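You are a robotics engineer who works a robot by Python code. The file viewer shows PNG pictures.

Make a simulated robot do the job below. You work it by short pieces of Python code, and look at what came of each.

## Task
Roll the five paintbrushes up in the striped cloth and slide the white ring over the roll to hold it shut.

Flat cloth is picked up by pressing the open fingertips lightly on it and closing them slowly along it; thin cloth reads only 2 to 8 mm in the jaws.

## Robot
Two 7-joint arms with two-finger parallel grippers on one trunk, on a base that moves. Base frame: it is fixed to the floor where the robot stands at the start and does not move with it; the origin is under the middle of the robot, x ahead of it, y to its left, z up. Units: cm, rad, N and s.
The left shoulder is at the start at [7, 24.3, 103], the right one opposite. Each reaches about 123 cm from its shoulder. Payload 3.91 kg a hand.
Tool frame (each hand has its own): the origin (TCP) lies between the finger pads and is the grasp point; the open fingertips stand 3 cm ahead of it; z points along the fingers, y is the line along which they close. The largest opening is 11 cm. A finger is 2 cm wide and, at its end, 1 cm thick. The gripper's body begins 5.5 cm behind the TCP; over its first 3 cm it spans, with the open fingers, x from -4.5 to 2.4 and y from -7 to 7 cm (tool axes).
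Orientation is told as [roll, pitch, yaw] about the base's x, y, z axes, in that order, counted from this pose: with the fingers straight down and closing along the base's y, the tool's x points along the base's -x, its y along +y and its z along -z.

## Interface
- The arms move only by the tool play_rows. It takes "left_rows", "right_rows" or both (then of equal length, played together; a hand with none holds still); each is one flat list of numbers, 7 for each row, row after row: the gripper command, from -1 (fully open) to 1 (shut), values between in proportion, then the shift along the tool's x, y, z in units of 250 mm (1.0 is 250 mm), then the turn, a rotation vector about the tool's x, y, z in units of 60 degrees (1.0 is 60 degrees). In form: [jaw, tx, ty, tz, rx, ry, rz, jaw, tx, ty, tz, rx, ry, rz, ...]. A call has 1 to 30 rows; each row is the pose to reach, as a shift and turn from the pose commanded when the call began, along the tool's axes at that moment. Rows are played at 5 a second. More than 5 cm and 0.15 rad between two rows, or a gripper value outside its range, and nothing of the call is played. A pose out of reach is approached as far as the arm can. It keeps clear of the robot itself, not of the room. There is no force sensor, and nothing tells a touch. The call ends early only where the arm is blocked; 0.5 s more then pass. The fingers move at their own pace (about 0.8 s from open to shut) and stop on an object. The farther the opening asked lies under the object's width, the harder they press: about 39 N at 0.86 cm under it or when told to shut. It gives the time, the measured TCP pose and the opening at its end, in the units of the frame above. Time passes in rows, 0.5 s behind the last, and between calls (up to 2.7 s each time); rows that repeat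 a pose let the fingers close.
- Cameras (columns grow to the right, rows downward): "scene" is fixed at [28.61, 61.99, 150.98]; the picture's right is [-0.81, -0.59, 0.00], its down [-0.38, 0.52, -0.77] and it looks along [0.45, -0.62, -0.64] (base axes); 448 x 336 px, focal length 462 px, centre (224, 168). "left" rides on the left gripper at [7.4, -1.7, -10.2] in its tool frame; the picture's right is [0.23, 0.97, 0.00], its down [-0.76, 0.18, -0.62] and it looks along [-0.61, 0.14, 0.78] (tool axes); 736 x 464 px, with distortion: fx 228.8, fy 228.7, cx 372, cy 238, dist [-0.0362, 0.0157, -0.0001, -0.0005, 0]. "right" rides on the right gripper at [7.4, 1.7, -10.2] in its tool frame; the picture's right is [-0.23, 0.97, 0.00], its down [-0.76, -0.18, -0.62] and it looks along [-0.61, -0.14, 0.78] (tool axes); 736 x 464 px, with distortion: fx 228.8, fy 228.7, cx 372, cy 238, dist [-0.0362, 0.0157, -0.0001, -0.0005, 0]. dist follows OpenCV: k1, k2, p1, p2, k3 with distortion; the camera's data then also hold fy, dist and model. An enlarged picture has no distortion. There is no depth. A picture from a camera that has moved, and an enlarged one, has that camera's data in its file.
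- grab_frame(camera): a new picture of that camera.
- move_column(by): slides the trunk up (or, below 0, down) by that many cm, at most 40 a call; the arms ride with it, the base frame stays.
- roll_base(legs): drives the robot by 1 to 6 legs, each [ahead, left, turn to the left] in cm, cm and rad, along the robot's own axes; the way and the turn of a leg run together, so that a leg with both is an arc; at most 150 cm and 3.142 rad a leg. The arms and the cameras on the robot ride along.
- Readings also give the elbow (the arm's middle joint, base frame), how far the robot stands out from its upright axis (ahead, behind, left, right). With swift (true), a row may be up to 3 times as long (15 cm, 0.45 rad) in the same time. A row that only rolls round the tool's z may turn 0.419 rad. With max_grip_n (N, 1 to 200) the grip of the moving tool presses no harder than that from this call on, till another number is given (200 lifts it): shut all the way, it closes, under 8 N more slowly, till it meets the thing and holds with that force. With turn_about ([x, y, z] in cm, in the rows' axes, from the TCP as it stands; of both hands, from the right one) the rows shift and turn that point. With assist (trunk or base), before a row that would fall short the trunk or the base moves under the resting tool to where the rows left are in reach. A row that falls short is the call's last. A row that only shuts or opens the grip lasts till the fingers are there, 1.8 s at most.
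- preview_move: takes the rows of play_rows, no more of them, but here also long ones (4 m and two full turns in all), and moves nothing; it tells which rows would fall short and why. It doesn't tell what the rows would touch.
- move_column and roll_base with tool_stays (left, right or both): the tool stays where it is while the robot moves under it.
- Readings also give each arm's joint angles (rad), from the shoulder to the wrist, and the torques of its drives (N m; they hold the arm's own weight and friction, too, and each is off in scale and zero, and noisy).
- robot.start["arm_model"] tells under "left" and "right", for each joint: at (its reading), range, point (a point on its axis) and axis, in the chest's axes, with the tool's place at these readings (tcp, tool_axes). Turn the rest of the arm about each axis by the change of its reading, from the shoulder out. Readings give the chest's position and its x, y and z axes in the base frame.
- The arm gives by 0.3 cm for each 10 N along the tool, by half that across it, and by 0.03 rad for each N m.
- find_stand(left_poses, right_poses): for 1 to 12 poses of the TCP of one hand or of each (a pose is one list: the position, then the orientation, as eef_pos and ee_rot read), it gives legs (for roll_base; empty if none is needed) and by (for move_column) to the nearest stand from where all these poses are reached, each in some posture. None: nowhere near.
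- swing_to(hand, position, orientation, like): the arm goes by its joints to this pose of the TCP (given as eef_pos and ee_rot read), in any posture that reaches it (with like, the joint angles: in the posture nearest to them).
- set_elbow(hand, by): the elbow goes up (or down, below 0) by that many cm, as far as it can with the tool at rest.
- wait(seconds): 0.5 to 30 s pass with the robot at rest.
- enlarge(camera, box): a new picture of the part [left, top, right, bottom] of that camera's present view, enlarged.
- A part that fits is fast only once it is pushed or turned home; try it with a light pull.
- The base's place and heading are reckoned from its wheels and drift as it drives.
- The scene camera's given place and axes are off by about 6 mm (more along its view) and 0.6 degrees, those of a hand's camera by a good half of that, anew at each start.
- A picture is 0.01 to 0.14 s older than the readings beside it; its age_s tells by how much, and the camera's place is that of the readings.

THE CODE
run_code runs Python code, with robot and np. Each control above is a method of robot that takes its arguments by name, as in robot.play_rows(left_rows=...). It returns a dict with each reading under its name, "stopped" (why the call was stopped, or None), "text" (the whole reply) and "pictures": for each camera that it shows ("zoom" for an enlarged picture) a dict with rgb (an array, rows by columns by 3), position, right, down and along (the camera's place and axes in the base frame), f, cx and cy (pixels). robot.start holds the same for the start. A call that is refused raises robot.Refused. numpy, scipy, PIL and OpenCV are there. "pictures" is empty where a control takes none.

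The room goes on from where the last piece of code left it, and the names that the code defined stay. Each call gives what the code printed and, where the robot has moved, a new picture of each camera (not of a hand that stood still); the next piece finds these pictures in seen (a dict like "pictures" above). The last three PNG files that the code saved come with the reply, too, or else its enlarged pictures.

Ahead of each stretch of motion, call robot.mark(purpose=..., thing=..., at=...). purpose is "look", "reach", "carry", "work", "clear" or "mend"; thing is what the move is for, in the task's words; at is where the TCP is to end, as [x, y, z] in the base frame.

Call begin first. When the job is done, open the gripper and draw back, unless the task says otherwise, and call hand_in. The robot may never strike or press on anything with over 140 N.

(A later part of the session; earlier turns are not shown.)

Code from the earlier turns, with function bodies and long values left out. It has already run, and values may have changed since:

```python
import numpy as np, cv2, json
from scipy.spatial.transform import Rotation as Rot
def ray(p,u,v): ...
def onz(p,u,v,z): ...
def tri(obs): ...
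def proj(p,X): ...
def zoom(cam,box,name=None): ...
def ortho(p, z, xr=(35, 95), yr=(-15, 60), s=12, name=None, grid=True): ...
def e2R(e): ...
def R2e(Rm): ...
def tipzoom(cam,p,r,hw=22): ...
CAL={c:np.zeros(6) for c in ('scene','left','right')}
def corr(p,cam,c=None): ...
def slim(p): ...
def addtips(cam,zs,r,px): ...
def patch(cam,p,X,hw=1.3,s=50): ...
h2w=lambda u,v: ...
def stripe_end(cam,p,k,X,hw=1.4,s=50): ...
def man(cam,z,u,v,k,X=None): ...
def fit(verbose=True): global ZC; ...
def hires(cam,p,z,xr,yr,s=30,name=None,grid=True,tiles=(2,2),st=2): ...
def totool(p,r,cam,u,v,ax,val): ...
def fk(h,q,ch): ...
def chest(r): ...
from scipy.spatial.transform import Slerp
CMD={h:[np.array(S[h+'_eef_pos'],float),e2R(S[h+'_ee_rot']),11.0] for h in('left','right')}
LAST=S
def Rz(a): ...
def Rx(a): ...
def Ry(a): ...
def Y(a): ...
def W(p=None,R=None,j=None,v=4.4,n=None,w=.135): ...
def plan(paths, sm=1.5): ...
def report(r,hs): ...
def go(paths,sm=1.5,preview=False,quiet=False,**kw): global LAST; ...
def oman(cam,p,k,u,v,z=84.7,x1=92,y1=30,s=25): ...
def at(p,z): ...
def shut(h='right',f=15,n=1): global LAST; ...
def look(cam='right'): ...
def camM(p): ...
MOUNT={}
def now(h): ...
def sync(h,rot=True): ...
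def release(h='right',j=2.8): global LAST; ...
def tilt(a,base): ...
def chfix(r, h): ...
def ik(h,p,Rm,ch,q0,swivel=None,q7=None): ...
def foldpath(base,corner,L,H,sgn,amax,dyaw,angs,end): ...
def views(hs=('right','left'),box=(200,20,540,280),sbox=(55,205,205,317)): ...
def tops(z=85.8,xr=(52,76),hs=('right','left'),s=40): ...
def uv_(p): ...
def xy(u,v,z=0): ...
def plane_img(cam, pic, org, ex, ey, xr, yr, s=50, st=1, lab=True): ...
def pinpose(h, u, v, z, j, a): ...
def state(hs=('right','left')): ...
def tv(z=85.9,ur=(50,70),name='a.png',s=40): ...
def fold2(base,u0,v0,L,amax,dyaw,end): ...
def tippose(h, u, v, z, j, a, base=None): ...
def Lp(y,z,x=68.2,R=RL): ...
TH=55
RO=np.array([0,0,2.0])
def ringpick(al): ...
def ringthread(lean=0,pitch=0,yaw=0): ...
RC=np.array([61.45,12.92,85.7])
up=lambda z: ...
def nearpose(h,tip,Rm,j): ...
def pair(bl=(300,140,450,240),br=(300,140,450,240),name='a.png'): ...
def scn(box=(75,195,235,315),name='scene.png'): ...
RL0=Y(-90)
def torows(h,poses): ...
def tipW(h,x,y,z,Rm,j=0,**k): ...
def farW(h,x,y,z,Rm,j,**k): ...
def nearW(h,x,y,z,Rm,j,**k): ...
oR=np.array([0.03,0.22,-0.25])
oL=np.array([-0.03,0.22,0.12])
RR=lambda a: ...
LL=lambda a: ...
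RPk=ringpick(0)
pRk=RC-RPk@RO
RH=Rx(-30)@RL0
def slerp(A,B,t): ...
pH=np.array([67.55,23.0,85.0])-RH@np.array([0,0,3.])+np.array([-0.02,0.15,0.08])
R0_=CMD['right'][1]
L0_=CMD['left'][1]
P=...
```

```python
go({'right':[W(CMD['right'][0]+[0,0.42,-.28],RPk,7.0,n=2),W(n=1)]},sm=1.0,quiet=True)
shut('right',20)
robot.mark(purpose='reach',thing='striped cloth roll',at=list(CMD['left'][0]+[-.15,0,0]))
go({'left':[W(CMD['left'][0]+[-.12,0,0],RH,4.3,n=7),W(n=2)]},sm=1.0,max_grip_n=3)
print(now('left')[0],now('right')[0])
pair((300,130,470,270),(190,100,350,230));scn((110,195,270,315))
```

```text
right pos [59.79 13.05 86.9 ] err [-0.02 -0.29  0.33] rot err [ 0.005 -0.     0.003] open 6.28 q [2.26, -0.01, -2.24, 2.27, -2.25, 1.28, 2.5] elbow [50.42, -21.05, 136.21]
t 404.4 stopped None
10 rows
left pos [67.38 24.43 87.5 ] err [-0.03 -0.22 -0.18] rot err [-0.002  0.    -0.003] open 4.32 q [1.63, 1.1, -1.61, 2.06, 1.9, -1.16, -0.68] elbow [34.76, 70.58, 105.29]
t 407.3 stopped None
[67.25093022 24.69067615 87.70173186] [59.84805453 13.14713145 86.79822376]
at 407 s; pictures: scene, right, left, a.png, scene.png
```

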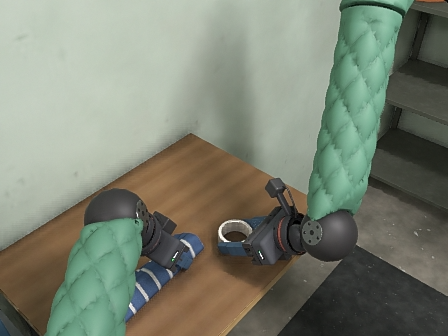

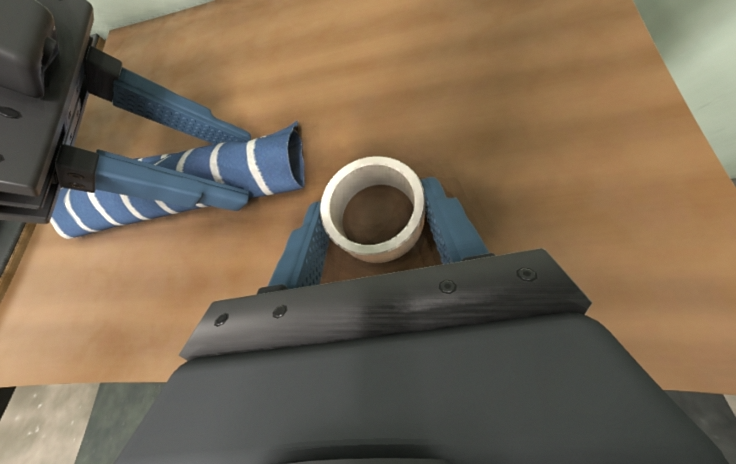

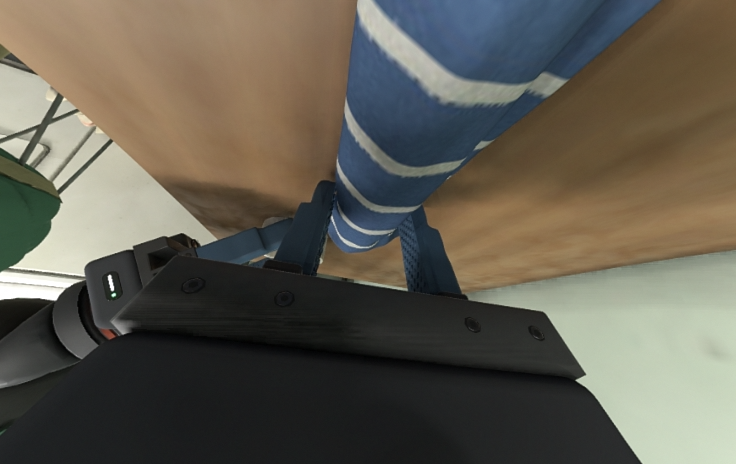

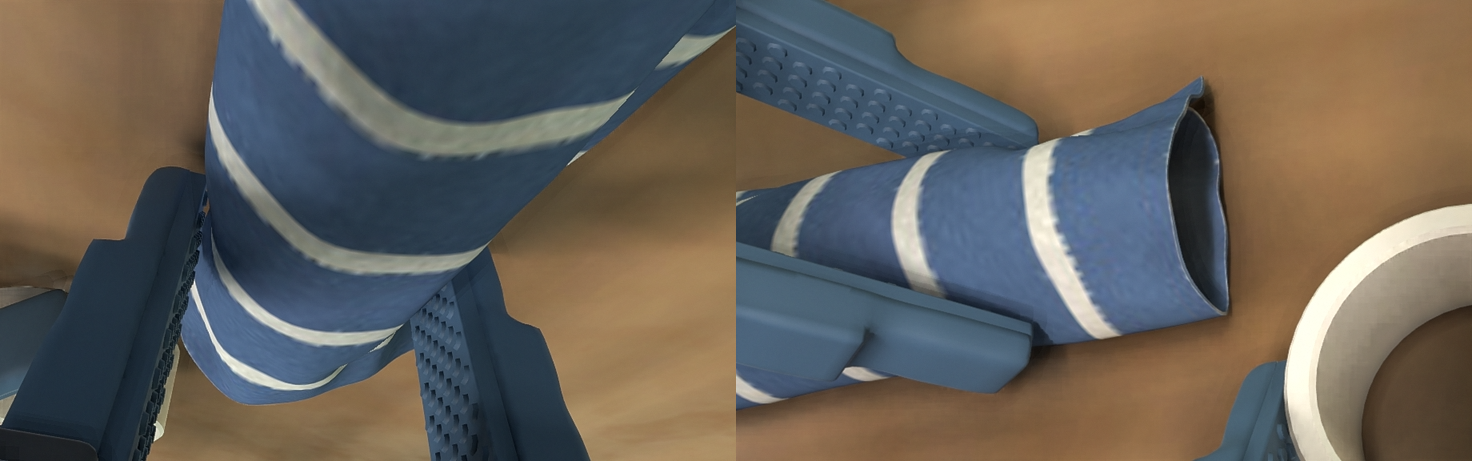

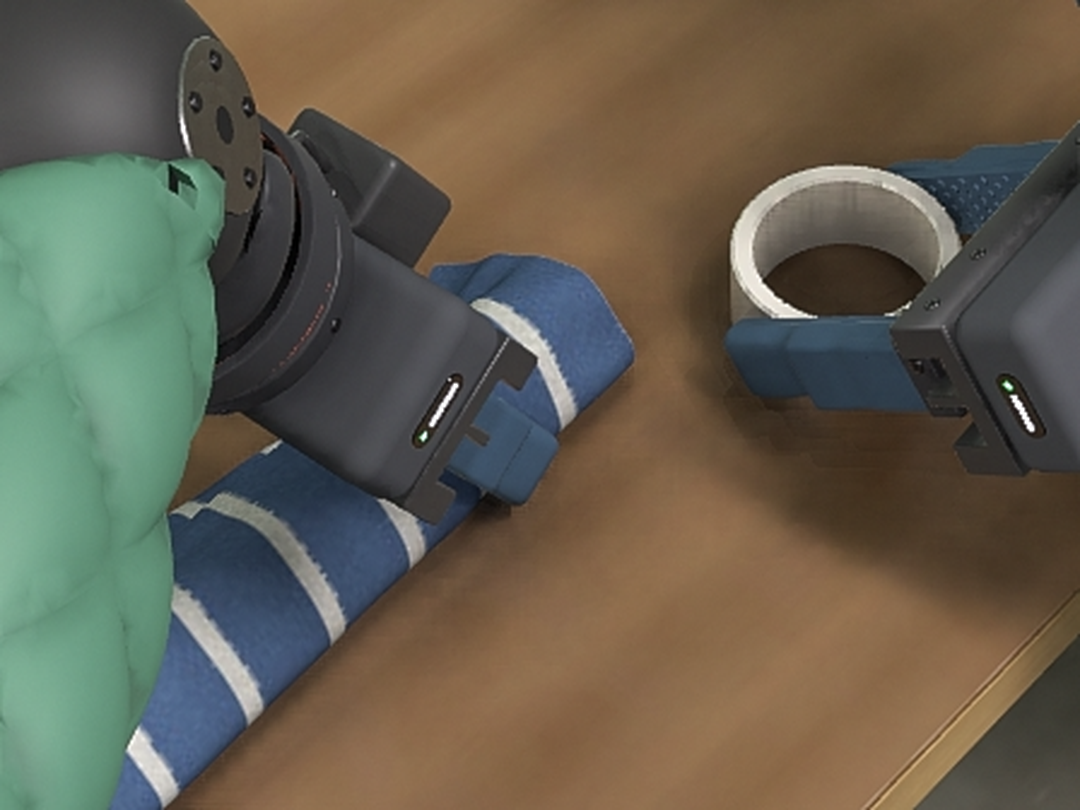

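```python
go({'left':[W(CMD['left'][0]+[-.05,0,0],RH,3.45,n=6),W(n=3)]},sm=1.0,max_grip_n=3)
pair((300,130,470,270),(190,100,350,230));scn((110,195,270,315))
```

```text
10 rows
left pos [67.39 24.43 87.51] err [ 0.03 -0.22 -0.17] rot err [-0.     0.001 -0.002] open 3.43 q [1.63, 1.1, -1.61, 2.06, 1.9, -1.16, -0.68] elbow [34.76, 70.58, 105.29]
t 420.7 stopped None
at 421 s; pictures: scene, left, a.png, scene.png
```

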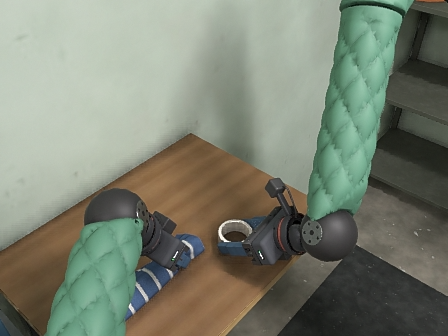

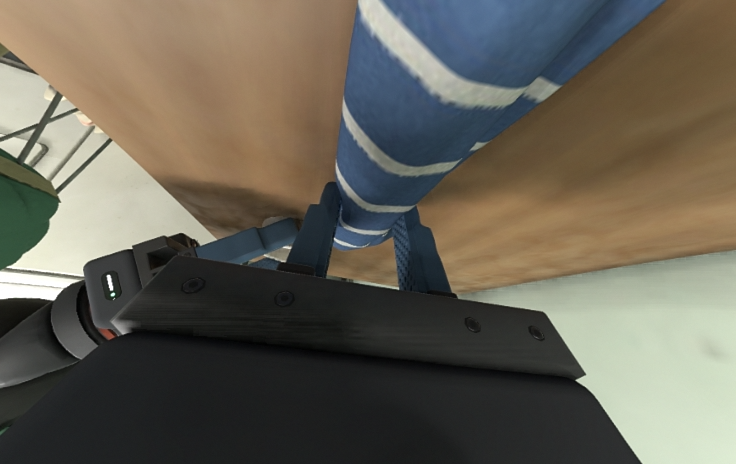

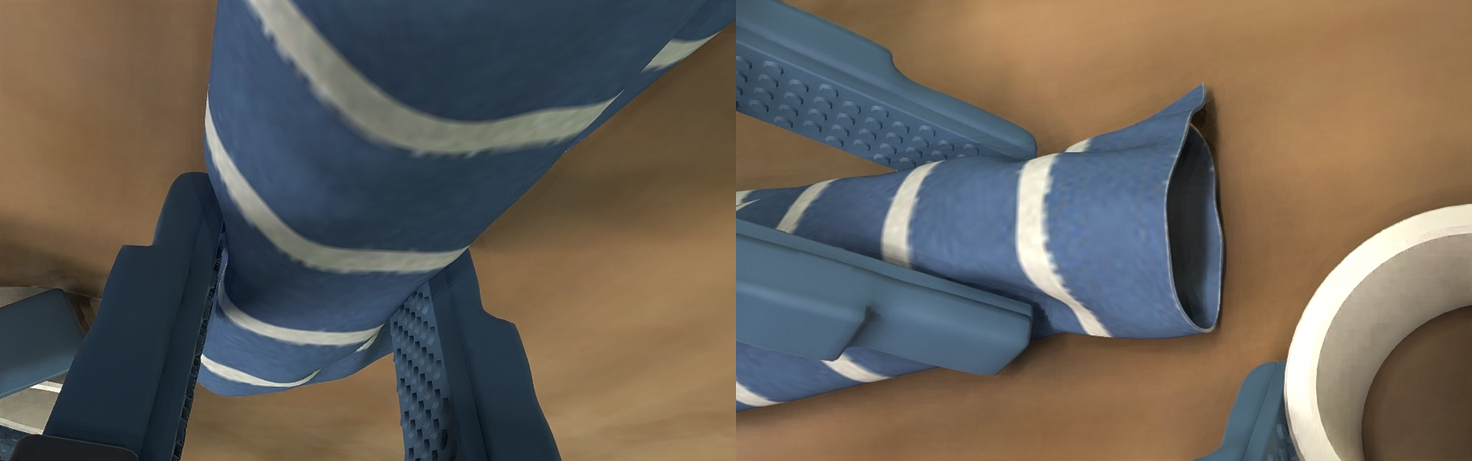

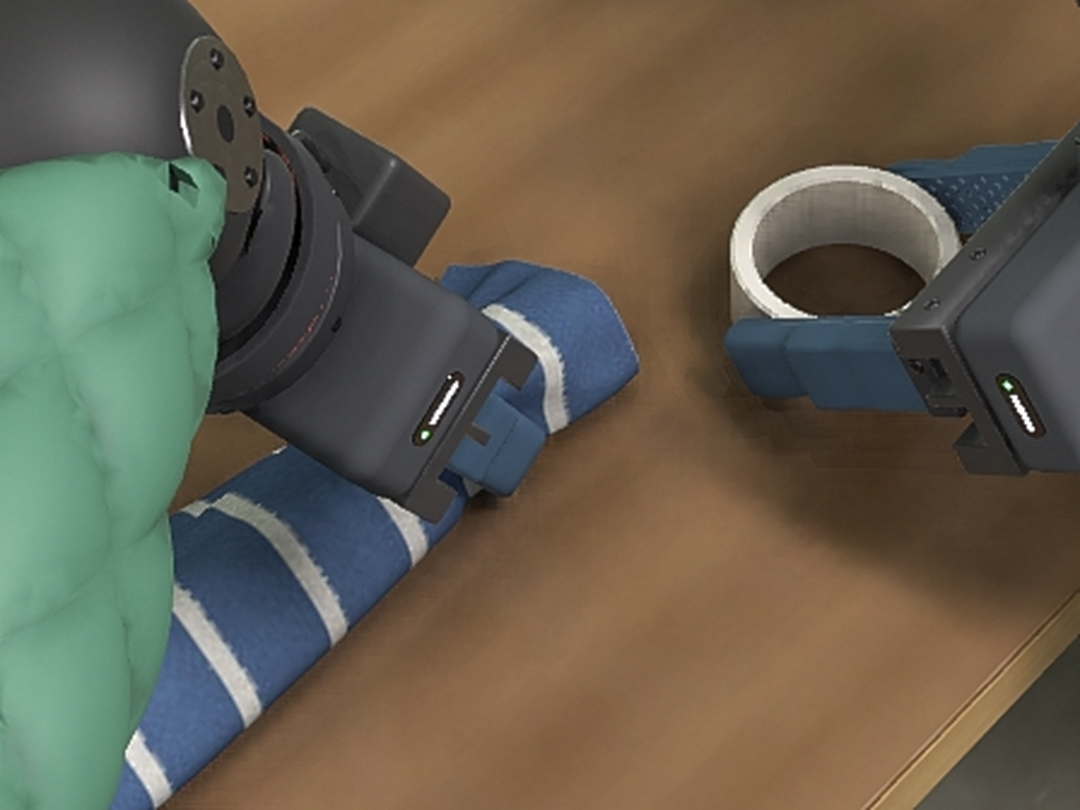

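```python
print(CMD)
from PIL import Image
for c in ['scene','left','right']:
    p=robot.grab_frame(camera=c)['pictures'][c]
    Image.fromarray(p['rgb']).save(f'cur_{c}.png')
```

```text
{'left': [array([67.36      , 24.65      , 87.67807621]), array([[-4.44089210e-16,  1.00000000e+00,  1.38777878e-16],
       [ 8.66025404e-01,  4.44089210e-16, -5.00000000e-01],
       [-5.00000000e-01, -1.38777878e-16, -8.66025404e-01]]), 3.4499999999999997], 'right': [array([59.81169591, 13.34      , 86.56715287]), array([[ 5.73576436e-01,  1.70845057e-16,  8.19152044e-01],
       [ 2.23066883e-16, -1.00000000e+00,  5.23701919e-17],
       [ 8.19152044e-01,  1.52687385e-16, -5.73576436e-01]]), 0]}
at 421 s; pictures: cur_scene.png, cur_left.png, cur_right.png
```

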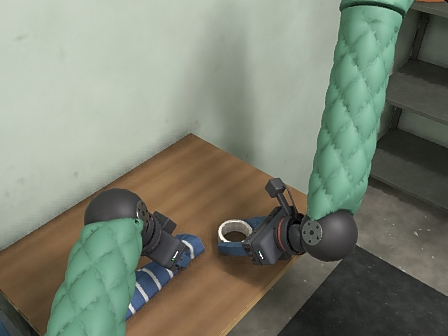

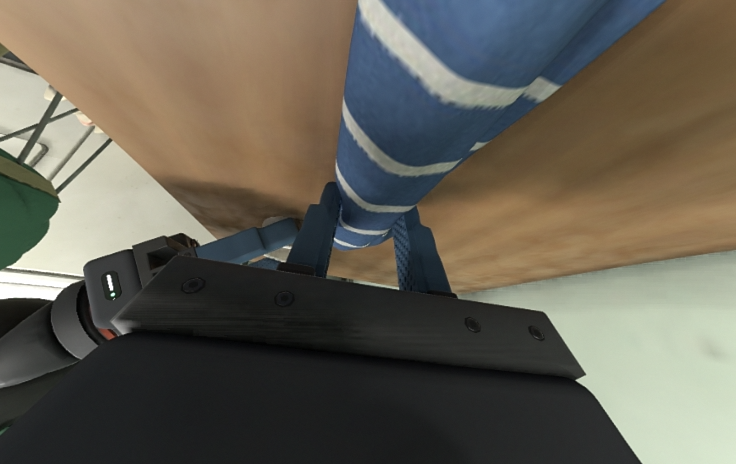

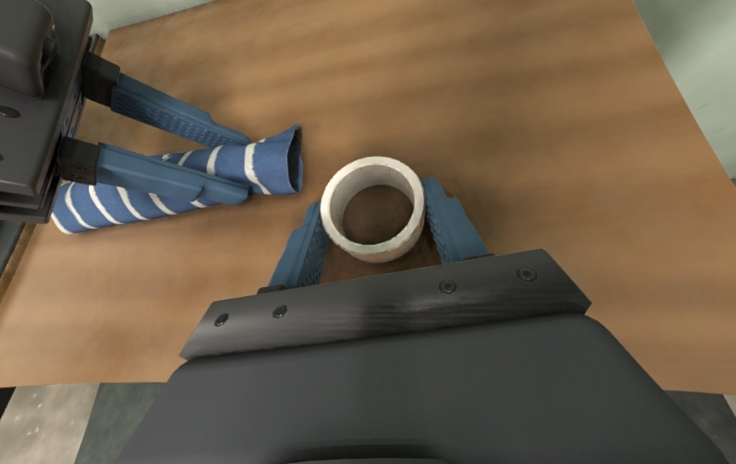

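```python
print(TH, MOUNT, oR, oL)
z=zoom('right',[180,100,440,280],'a.png')
z=zoom('left',[290,130,470,270],'b.png')
scn((120,200,280,320))
print(LAST['text'])
```

```text
55 {'left': (array([  7.4 ,  -1.7 , -10.18]), array([[ 2.23897511e-01, -7.62208044e-01, -6.07378631e-01],
       [ 9.74612695e-01,  1.75101848e-01,  1.39532929e-01],
       [ 1.38777878e-17, -6.23200000e-01,  7.82062504e-01]])), 'right': (array([  7.4 ,   1.7 , -10.18]), array([[-2.23897511e-01, -7.62208044e-01, -6.07378631e-01],
       [ 9.74612695e-01, -1.75101848e-01, -1.39532929e-01],
       [-1.38777878e-17, -6.23200000e-01,  7.82062504e-01]]))} [ 0.03  0.22 -0.25] [-0.03  0.22  0.12]
t: 420.7
left_eef_pos: [67.39, 24.43, 87.51]
left_ee_rot: [-0.001, -0.524, -1.572]
left_opening: 3.43
left_joint angles: [1.628, 1.096, -1.611, 2.059, 1.899, -1.159, -0.675]
left_joint torques: [34.38, -2.97, 17.03, 0.83, 0.49, 0.23, 0.4]
left_elbow: [34.76, 70.58, 105.29]
right_eef_pos: [59.8, 13.05, 86.9]
right_ee_rot: [-0.008, 0.96, 3.138]
right_opening: 6.27
right_joint angles: [2.262, -0.01, -2.239, 2.269, -2.25, 1.279, 2.496]
right_joint torques: [35.08, 7.76, 8.35, -4.07, 0.04, 0.27, 0.19]
right_elbow: [50.42, -21.05, 136.21]
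left joints allow a turn about the tool's z of: [2.269, -3.84]
trunk travel left (down, up): [-48.2, 45.8]
robot x, y, heading: [-0.15, -0.31, 0.001]
stands out: [74.0, 27.0, 81.2, 30.0]
chest position: [0.94, 2.17, 103.83]
chest axes: [[1.0, -0.0002, -0.0083], [0.0, 0.9998, -0.0213], [0.0083, 0.0213, 0.9997]]
at 421 s; pictures: a.png, b.png, scene.png
```

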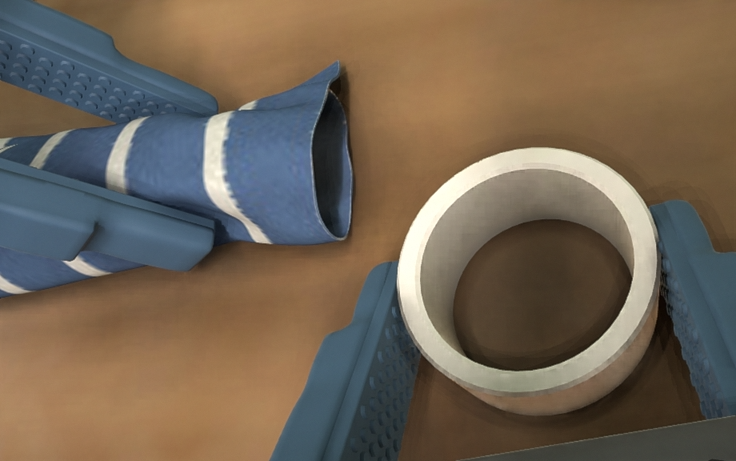

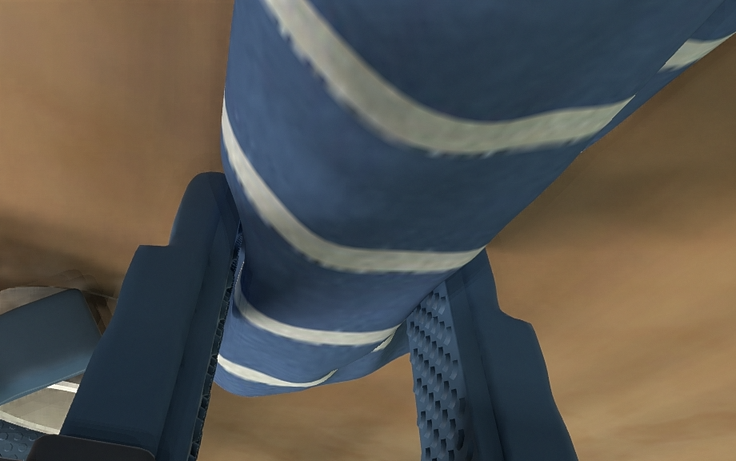

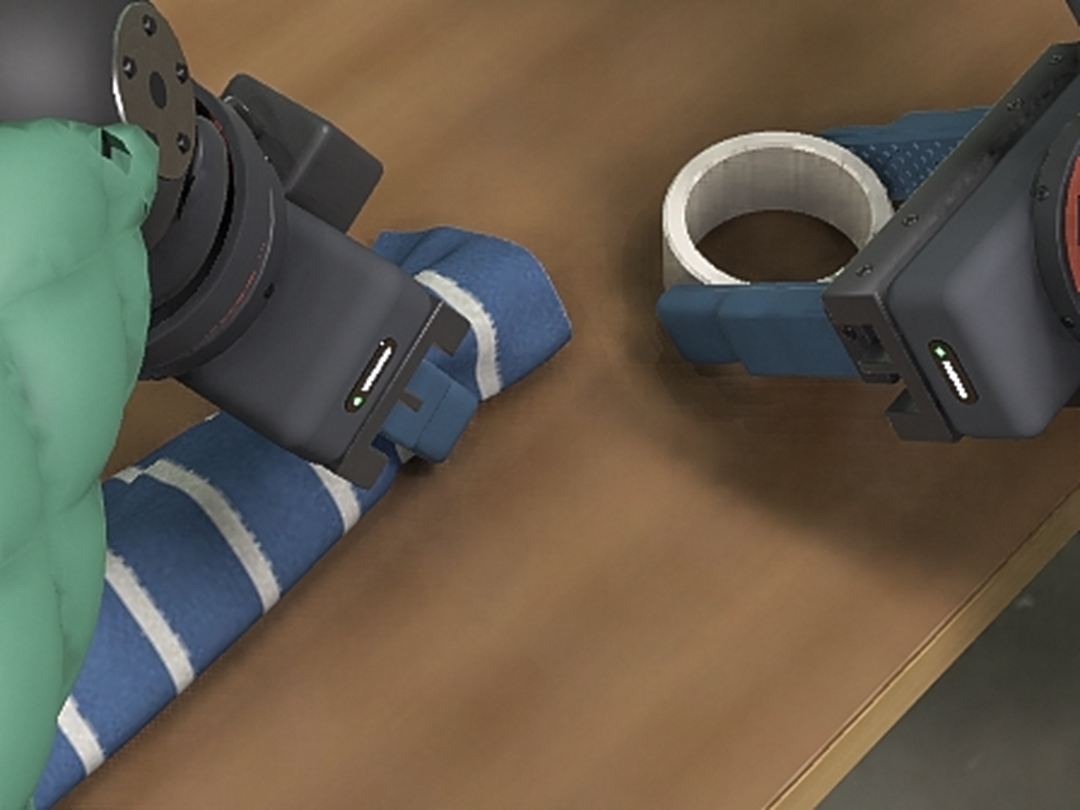

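```python
print(CAL)
RINGT=np.array([0,0,2.0])
def ringW(c,R,**k): return W(np.array(c,float)-R@RINGT+np.array([0.03,0.25,-0.22]),R,**k)
def handpts(h):
    s=1 if h=='right' else -1
    P=[[x,y,z] for x in(-4.5,2.4) for y in(-7,7) for z in(-5.5,-8.5)]+[[x,y,z] for x in(-1,1) for y in(-4.3,4.3) for z in(3,)]+[[7.4+dx,1.7*s+dy,-10.2+dz] for dx in(-2,2.5) for dy in(-2.5,2.5) for dz in(-2.5,2)]
    return np.array(P,float)
def ringpts():
    a=np.array([np.sin(np.radians(55)),0,-np.cos(np.radians(55))]);u=np.array([0,1.,0]);v=np.cross(a,u)
    return np.array([RINGT+s*1.43*a+3.2*(np.cos(t)*u+np.sin(t)*v) for s in(-1,1) for t in np.linspace(0,2*np.pi,24,endpoint=False)])
for lean in (0,15):
    RT=ringthread(lean,0,0)
    path={'right':[ringW((61.7,12.8,87.6),RPk,v=2.5),ringW((63.5,12,90.5),slerp(RPk,RT,.3)),ringW((66.5,12,90.3),slerp(RPk,RT,.75)),ringW((68,13,88.6),RT)]}
    o=plan(path)['right']
    print(lean,[(round((p+(R@ringpts().T).T)[:,2].min(),1),round((p+(R@handpts('right').T).T)[:,2].min(),1),round((p+(R@handpts('right').T).T)[:,1].max(),1)) for p,R,j in o])
    go(path,preview=True)
```

```text
{'scene': array([ 0.39682418, -0.12459571,  0.33988712,  0.00170999, -0.00445348,
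       -0.0041896 ]), 'left': array([ 3.38015128e-02, -1.14805227e-02,  4.89748057e-01,  1.35561862e-03,
        4.35657428e-03, -4.21247811e-04]), 'right': array([-0.16235575, -0.0018885 , -0.45364543, -0.00524279,  0.00116758,
        0.00496058])}
0 [(np.float64(84.8), np.float64(84.8), np.float64(20.2)), (np.float64(85.9), np.float64(86.0), np.float64(20.3)), (np.float64(86.3), np.float64(86.4), np.float64(20.6)), (np.float64(86.6), np.float64(86.7), np.float64(20.7)), (np.float64(87.0), np.float64(87.2), np.float64(20.7)), (np.float64(87.3), np.float64(87.6), np.float64(20.6)), (np.float64(87.3), np.float64(87.7), np.float64(20.4)), (np.float64(87.0), np.float64(87.6), np.float64(20.0)), (np.float64(86.8), np.float64(87.5), np.float64(19.6)), (np.float64(86.7), np.float64(87.6), np.float64(19.0)), (np.float64(86.6), np.float64(87.7), np.float64(18.2)), (np.float64(86.6), np.float64(87.7), np.float64(17.4)), (np.float64(86.5), np.float64(87.8), np.float64(16.5)), (np.float64(86.3), np.float64(87.6), np.float64(15.6)), (np.float64(85.9), np.float64(87.4), np.float64(14.8)), (np.float64(85.6), np.float64(87.1), np.float64(14.7)), (np.float64(85.3), np.float64(87.0), np.float64(14.7)), (np.float64(85.2), np.float64(87.0), np.float64(14.6))]
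18 rows: every row is in reach
15 [(np.float64(84.8), np.float64(84.8), np.float64(20.2)), (np.float64(85.9), np.float64(86.0), np.float64(20.3)), (np.float64(86.3), np.float64(86.4), np.float64(20.7)), (np.float64(86.6), np.float64(86.8), np.float64(21.0)), (np.float64(86.9), np.float64(87.2), np.float64(21.2)), (np.float64(87.2), np.float64(87.7), np.float64(21.1)), (np.float64(87.3), np.float64(88.0), np.float64(20.9)), (np.float64(87.1), np.float64(88.0), np.float64(20.6)), (np.float64(86.8), np.float64(88.0), np.float64(20.2)), (np.float64(86.7), np.float64(88.1), np.float64(19.7)), (np.float64(86.6), np.float64(88.3), np.float64(19.0)), (np.float64(86.6), np.float64(88.3), np.float64(18.3)), (np.float64(86.6), np.float64(88.4), np.float64(17.4)), (np.float64(86.5), np.float64(88.6), np.float64(16.5)), (np.float64(86.2), np.float64(88.3), np.float64(15.6)), (np.float64(85.9), np.float64(87.6), np.float64(14.7)), (np.float64(85.6), np.float64(86.8), np.float64(14.7)), (np.float64(85.3), np.float64(86.2), np.float64(14.6)), (np.float64(85.2), np.float64(85.9), np.float64(14.6))]
19 rows: every row is in reach
at 421 s; pictures: scene
```

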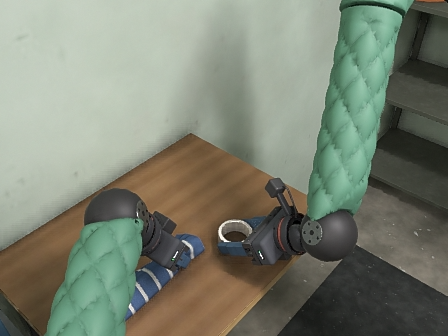

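```python
RT=ringthread(0,0,15)
path={'right':[ringW((61.7,12.8,87.6),RPk,v=2.5),ringW((63.8,12,90.3),slerp(RPk,RT,.3)),ringW((67.2,12,90.2),slerp(RPk,RT,.75)),ringW((69,13.2,88.5),RT),W(n=1)]}
go(path,preview=True)
robot.mark(purpose='carry',thing='white ring',at=[69.3,12.1,90.1])
r=go(path)
z=zoom('right',[270,110,470,270],'a.png')
scn((120,190,280,310))
```

```text
18 rows: every row is in reach
18 rows
right pos [69.18 12.07 90.15] err [-0.15 -0.27  0.23] rot err [ 0.    -0.001  0.008] open 6.27 q [1.83, 0.5, -1.83, 1.85, -1.0, 0.86, 2.43] elbow [54.72, -47.29, 115.16]
t 424.6 stopped None
at 425 s; pictures: scene, right, a.png, scene.png
```

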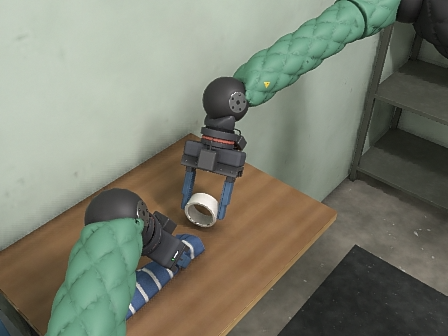

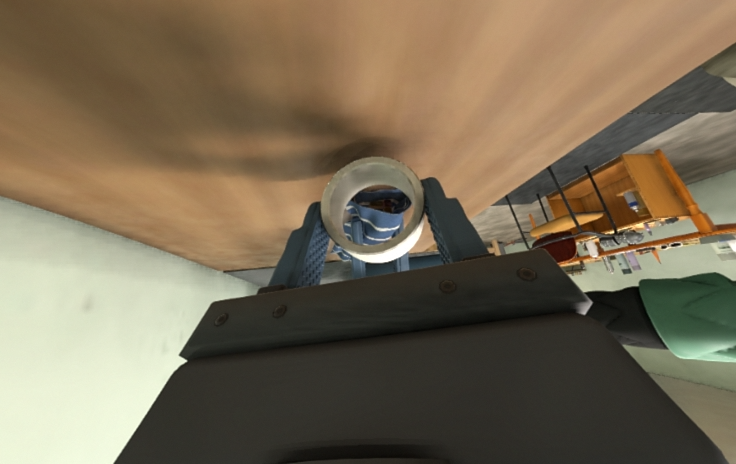

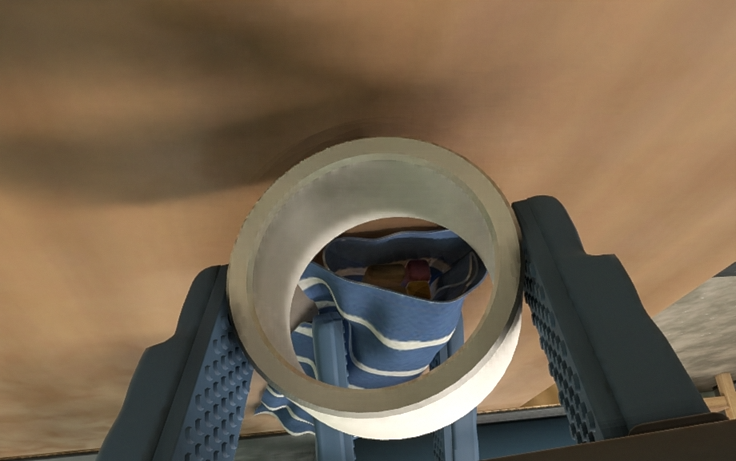

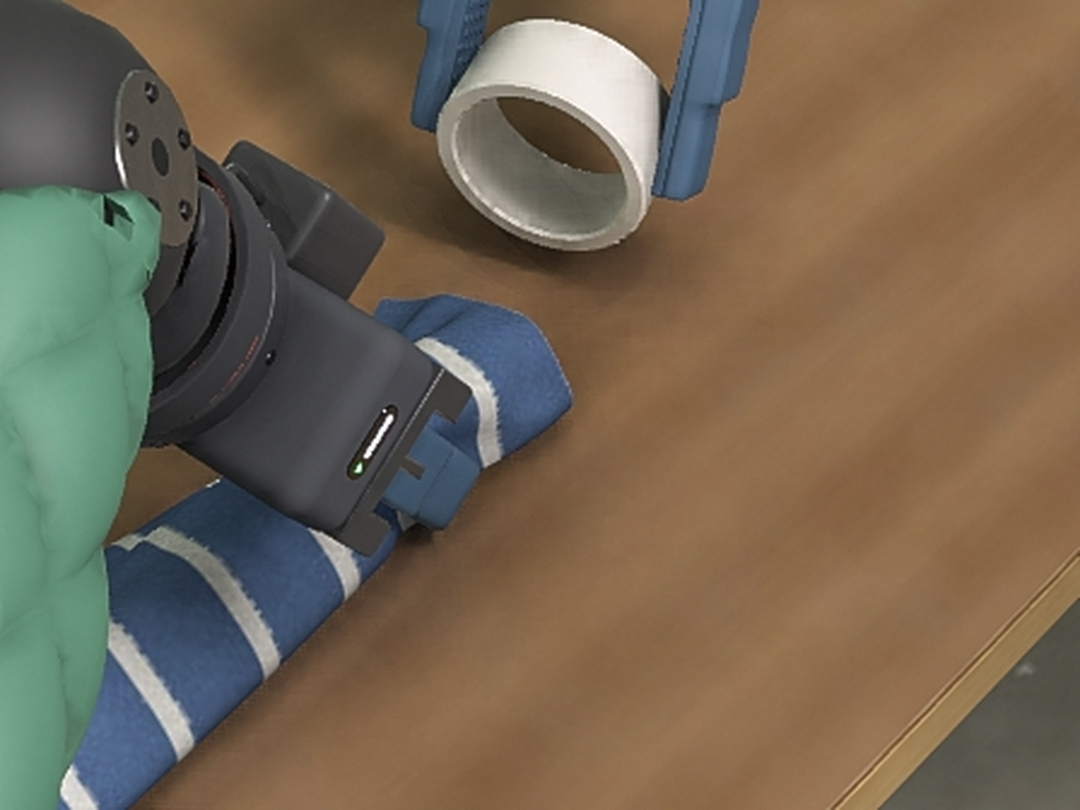

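```python
def yview(y0,xr=(62,75),zr=(82,93),s=70,name=None,box=(300,135,450,275),cam='right'):
    zp=zoom(cam,list(box));pc=corr(zp,cam)
    H=int((zr[1]-zr[0])*s);Wd=int((xr[1]-xr[0])*s)
    X=xr[0]+(np.arange(Wd)+.5)/s;Z=zr[1]-(np.arange(H)+.5)/s
    G=np.stack([np.tile(X,H),np.full(H*Wd,y0),np.repeat(Z,Wd)],1)
    uv=proj(pc,G).reshape(H,Wd,2).astype(np.float32)
    im=cv2.remap(zp['rgb'],uv[...,0],uv[...,1],cv2.INTER_CUBIC)
    im=(255*(im/255.)**.7).astype(np.uint8)
    ov=im.copy()
    for x in range(int(np.ceil(xr[0])),int(xr[1])+1):
        c=int((x-xr[0])*s);cv2.line(ov,(c,0),(c,H),(255,255,255),1)
    for z in range(int(np.ceil(zr[0])),int(zr[1])+1):
        r=int((zr[1]-z)*s);cv2.line(ov,(0,r),(Wd,r),(255,255,255),1)
    im=cv2.addWeighted(ov,.2,im,.8,0)
    for x in range(int(np.ceil(xr[0])),int(xr[1])+1): cv2.putText(im,str(x),(int((x-xr[0])*s)+2,12),0,.45,(255,255,0),1)
    for z in range(int(np.ceil(zr[0])),int(zr[1])+1): cv2.putText(im,str(z),(2,int((zr[1]-z)*s)-2),0,.45,(255,255,0),1)
    if name: Image.fromarray(im).save(name)
    return im
yview(18.3,name='a.png')
zs=scn((160,215,224,263))
print(now('right')[:2])
```

```text
(array([69.29653426, 12.09296305, 90.05603821]), array([[ 2.15535841e-01, -9.64878946e-01, -1.50176299e-01],
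       [-7.91273946e-01, -2.62694857e-01,  5.52156639e-01],
       [-5.72214857e-01, -1.78953088e-04, -8.20103728e-01]]))
at 425 s; pictures: a.png, scene.png
```

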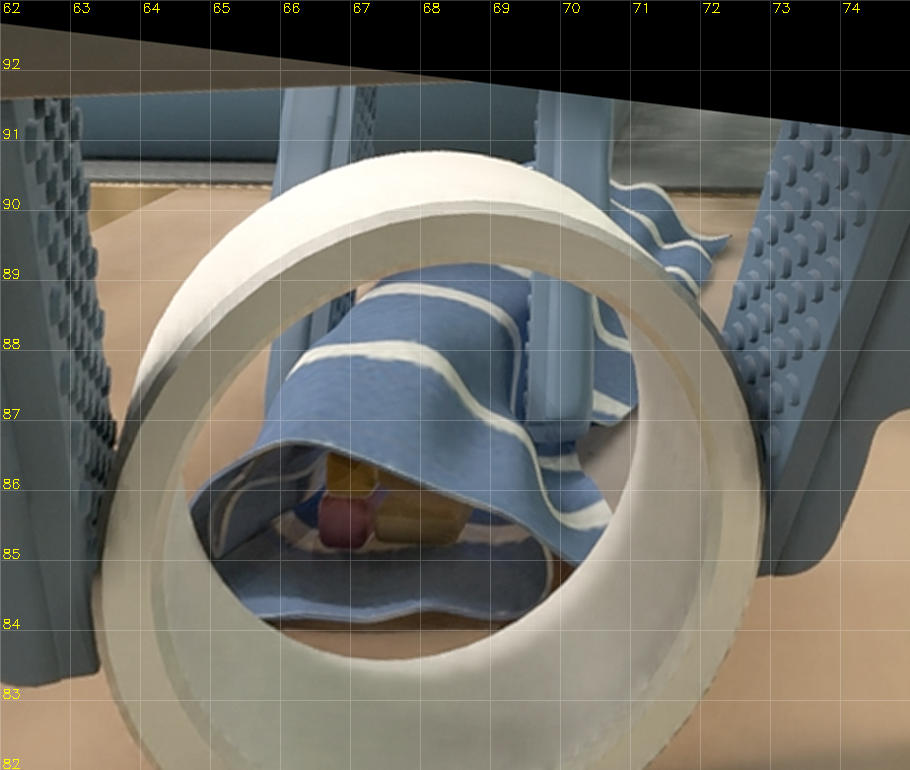

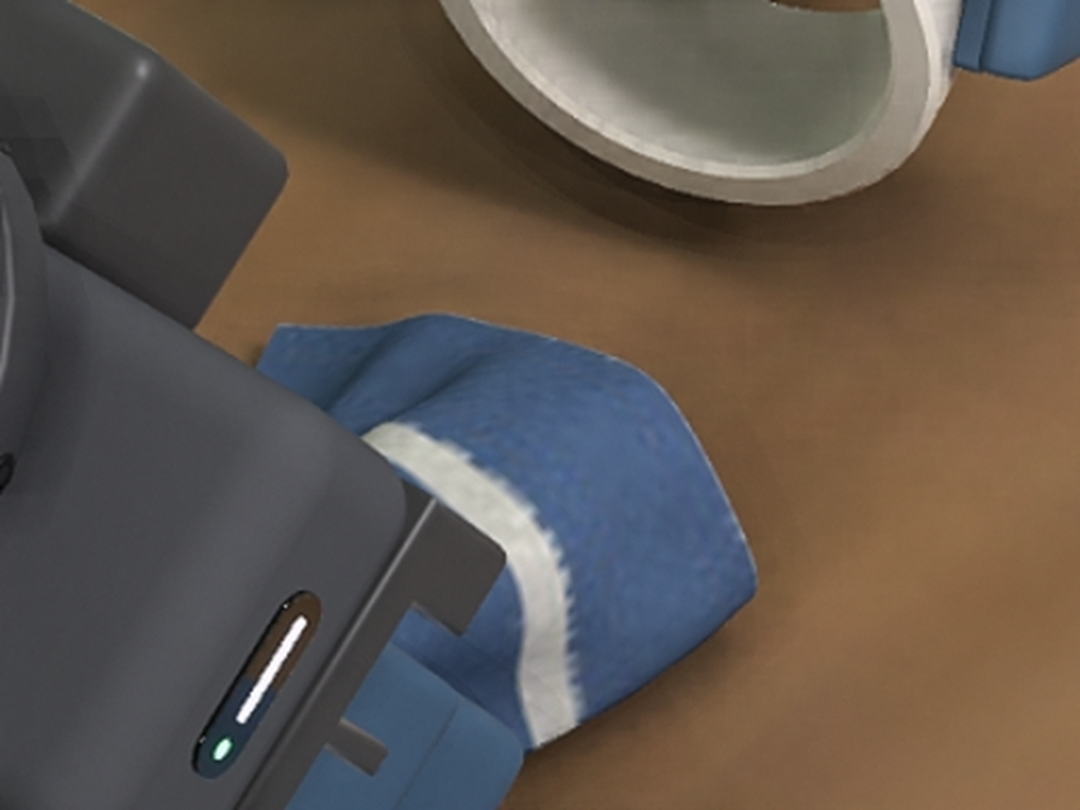

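```python
robot.mark(purpose='reach',thing='rolled cloth',at=[67.4,24.5,87.5])
j=3.1
r=robot.play_rows(left_rows=[1-2*j/11,0,0,0,0,0,0]*6,max_grip_n=2);CMD['left'][2]=j;LAST=r
report(r,['left','right'])
yview(18.3,name='a.png')
z=zoom('left',[290,130,470,270],'b.png')
```

```text
left pos [67.39 24.39 87.53] err [ 0.03 -0.26 -0.15] rot err [0.004 0.006 0.   ] open 3.05 q [1.63, 1.1, -1.61, 2.06, 1.9, -1.17, -0.67] elbow [35.17, 70.81, 104.98]
right pos [69.17 12.07 90.12] err [-0.16 -0.27  0.2 ] rot err [-0.001 -0.002  0.007] open 6.27 q [1.83, 0.5, -1.83, 1.85, -1.0, 0.86, 2.43] elbow [54.72, -47.29, 115.16]
t 426.3 stopped None
at 426 s; pictures: scene, left, a.png, b.png
```

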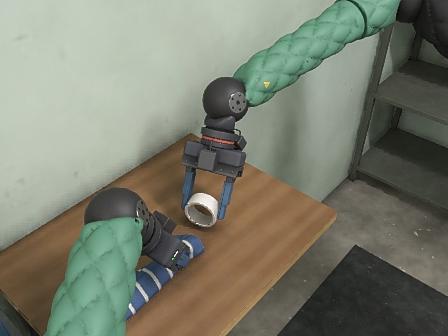

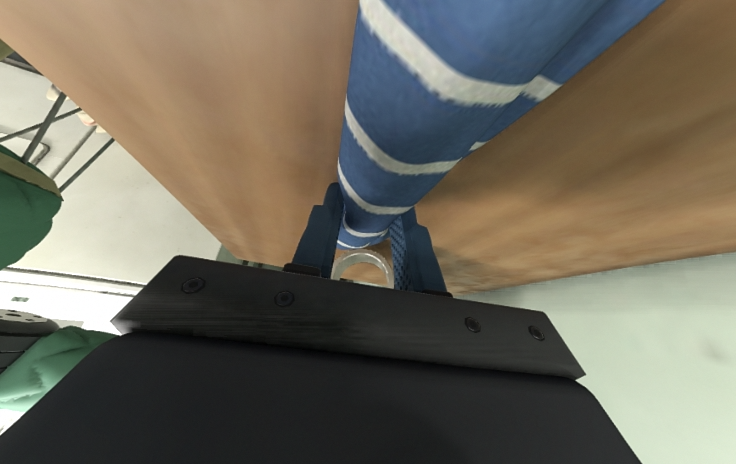

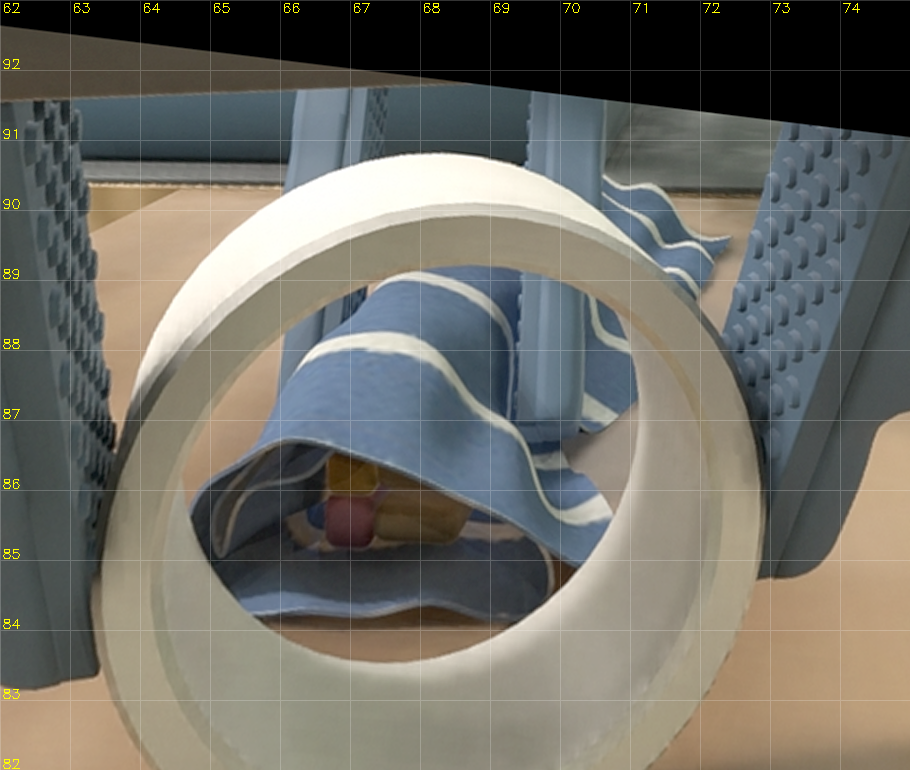

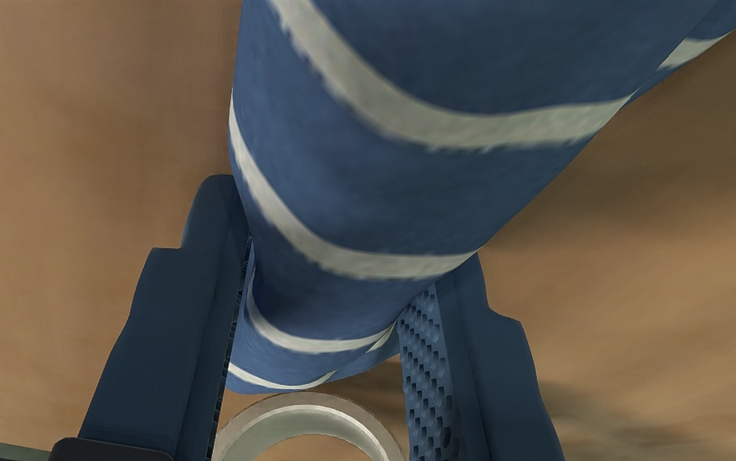

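```python
PIV=np.array([67.4,37.8,84.2]);P0L=CMD['left'][0].copy()
def leftlift(a,**k): return W(PIV+Rx(-a)@(P0L-PIV),Rx(-a)@RH,**k)
print(leftlift(9)['p'])
robot.mark(purpose='carry',thing='rolled cloth',at=[67.4,25.3,89.7])
r=go({'left':[leftlift(9,n=5),W(n=1)]})
yview(18.7,name='a.png')
z=zoom('left',[290,130,470,270],'b.png')
scn((120,190,280,310))
```

```text
[67.36       25.35598931 89.69236854]
8 rows
left pos [67.32 25.04 89.5 ] err [-0.04 -0.32 -0.19] rot err [0.009 0.001 0.001] open 3.04 q [1.61, 1.14, -1.58, 2.05, 2.03, -1.09, -0.77] elbow [32.58, 72.02, 104.31]
t 428.0 stopped None
at 429 s; pictures: scene, left, a.png, b.png, scene.png
```

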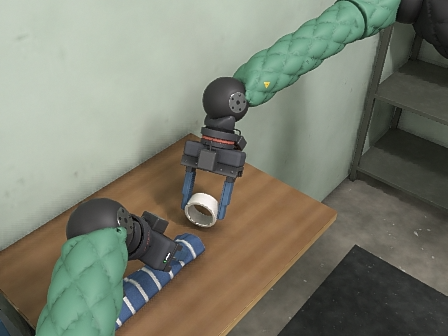

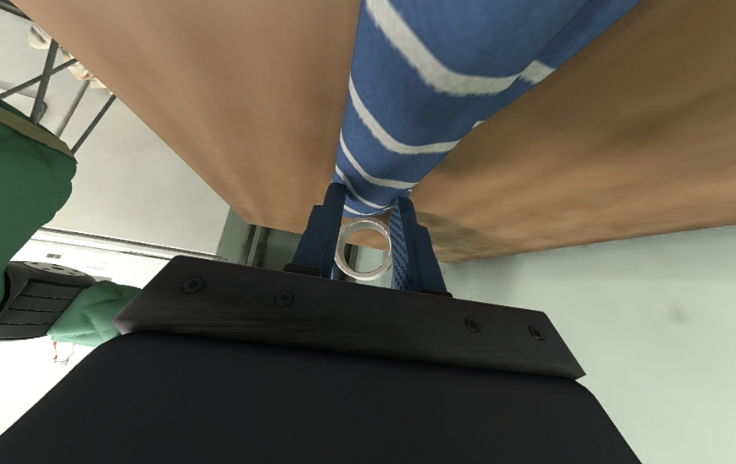

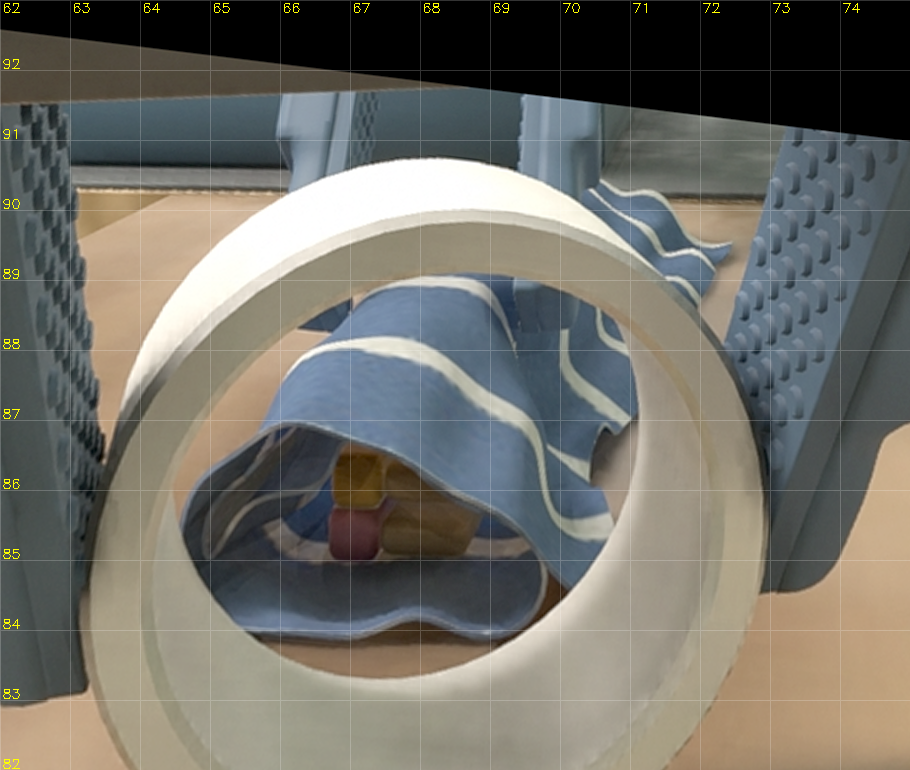

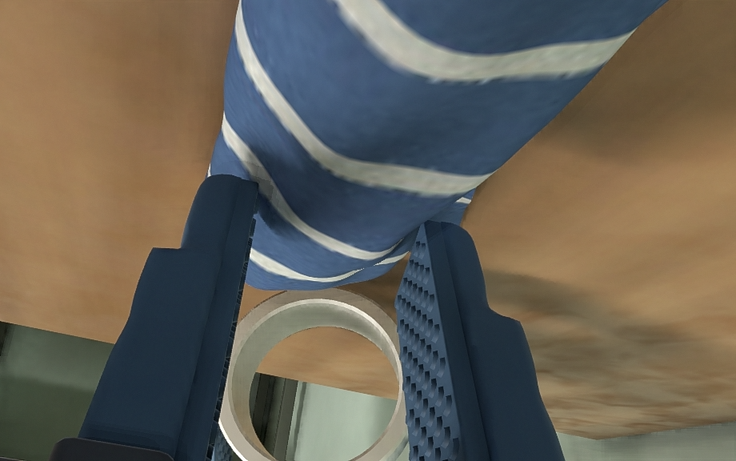

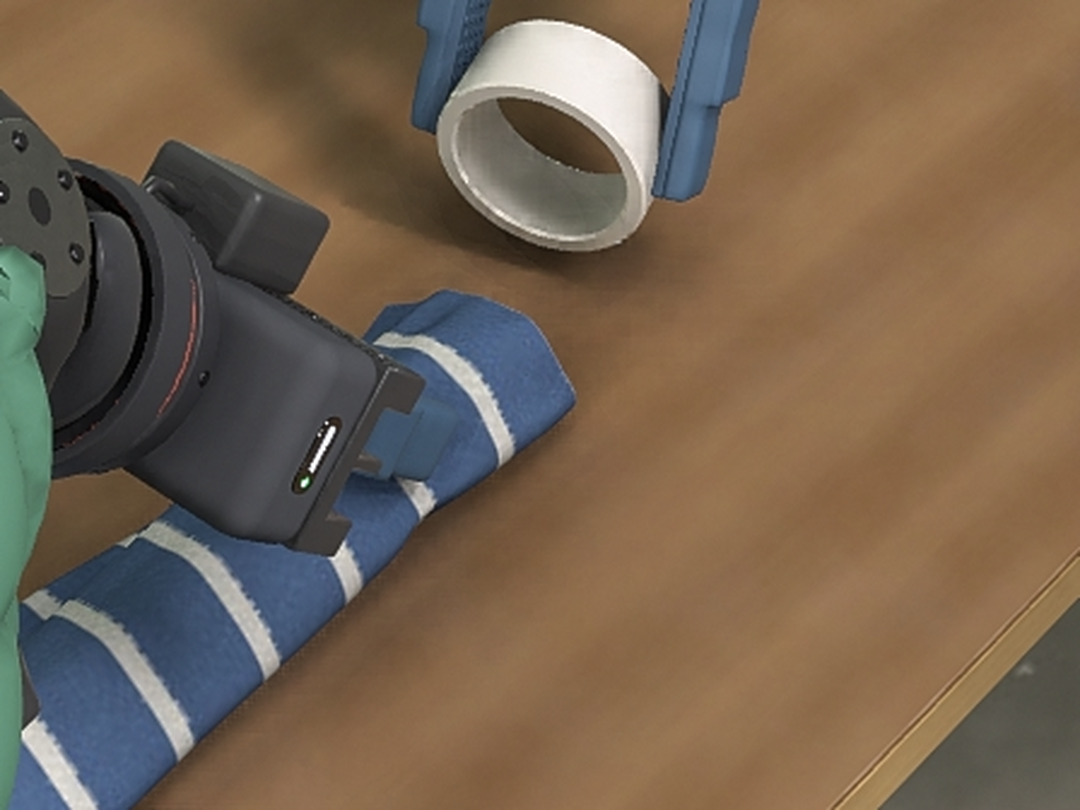

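```python
robot.mark(purpose='mend',thing='rolled cloth',at=[67.3,24.4,87.4])
P0L=np.array([67.3,24.65,87.55])
w=leftlift(7,j=4.7,n=2)
r=go({'left':[w,leftlift(0,j=4.7,n=4),W(n=1),W(j=3.25,n=2)]},sm=1.0,max_grip_n=10)
j=2.4
r=robot.play_rows(left_rows=[1-2*j/11,0,0,0,0,0,0]*10,max_grip_n=2.5);CMD['left'][2]=j;LAST=r
report(r,['left'])
yview(18.3,name='a.png')
z=zoom('left',[290,130,470,270],'b.png')
scn((120,190,280,310))
```

```text
10 rows
left pos [67.29 24.61 87.46] err [-0.01 -0.04 -0.09] rot err [-0.     0.003 -0.001] open 3.24 q [1.63, 1.1, -1.61, 2.06, 1.9, -1.16, -0.67] elbow [34.9, 70.93, 104.73]
t 432.4 stopped None
left pos [67.36 24.53 87.5 ] err [ 0.06 -0.12 -0.05] rot err [0.002 0.003 0.001] open 2.68 q [1.63, 1.1, -1.61, 2.06, 1.9, -1.16, -0.67] elbow [34.61, 71.07, 105.06]
t 435.2 stopped None
at 436 s; pictures: scene, left, a.png, b.png, scene.png
```

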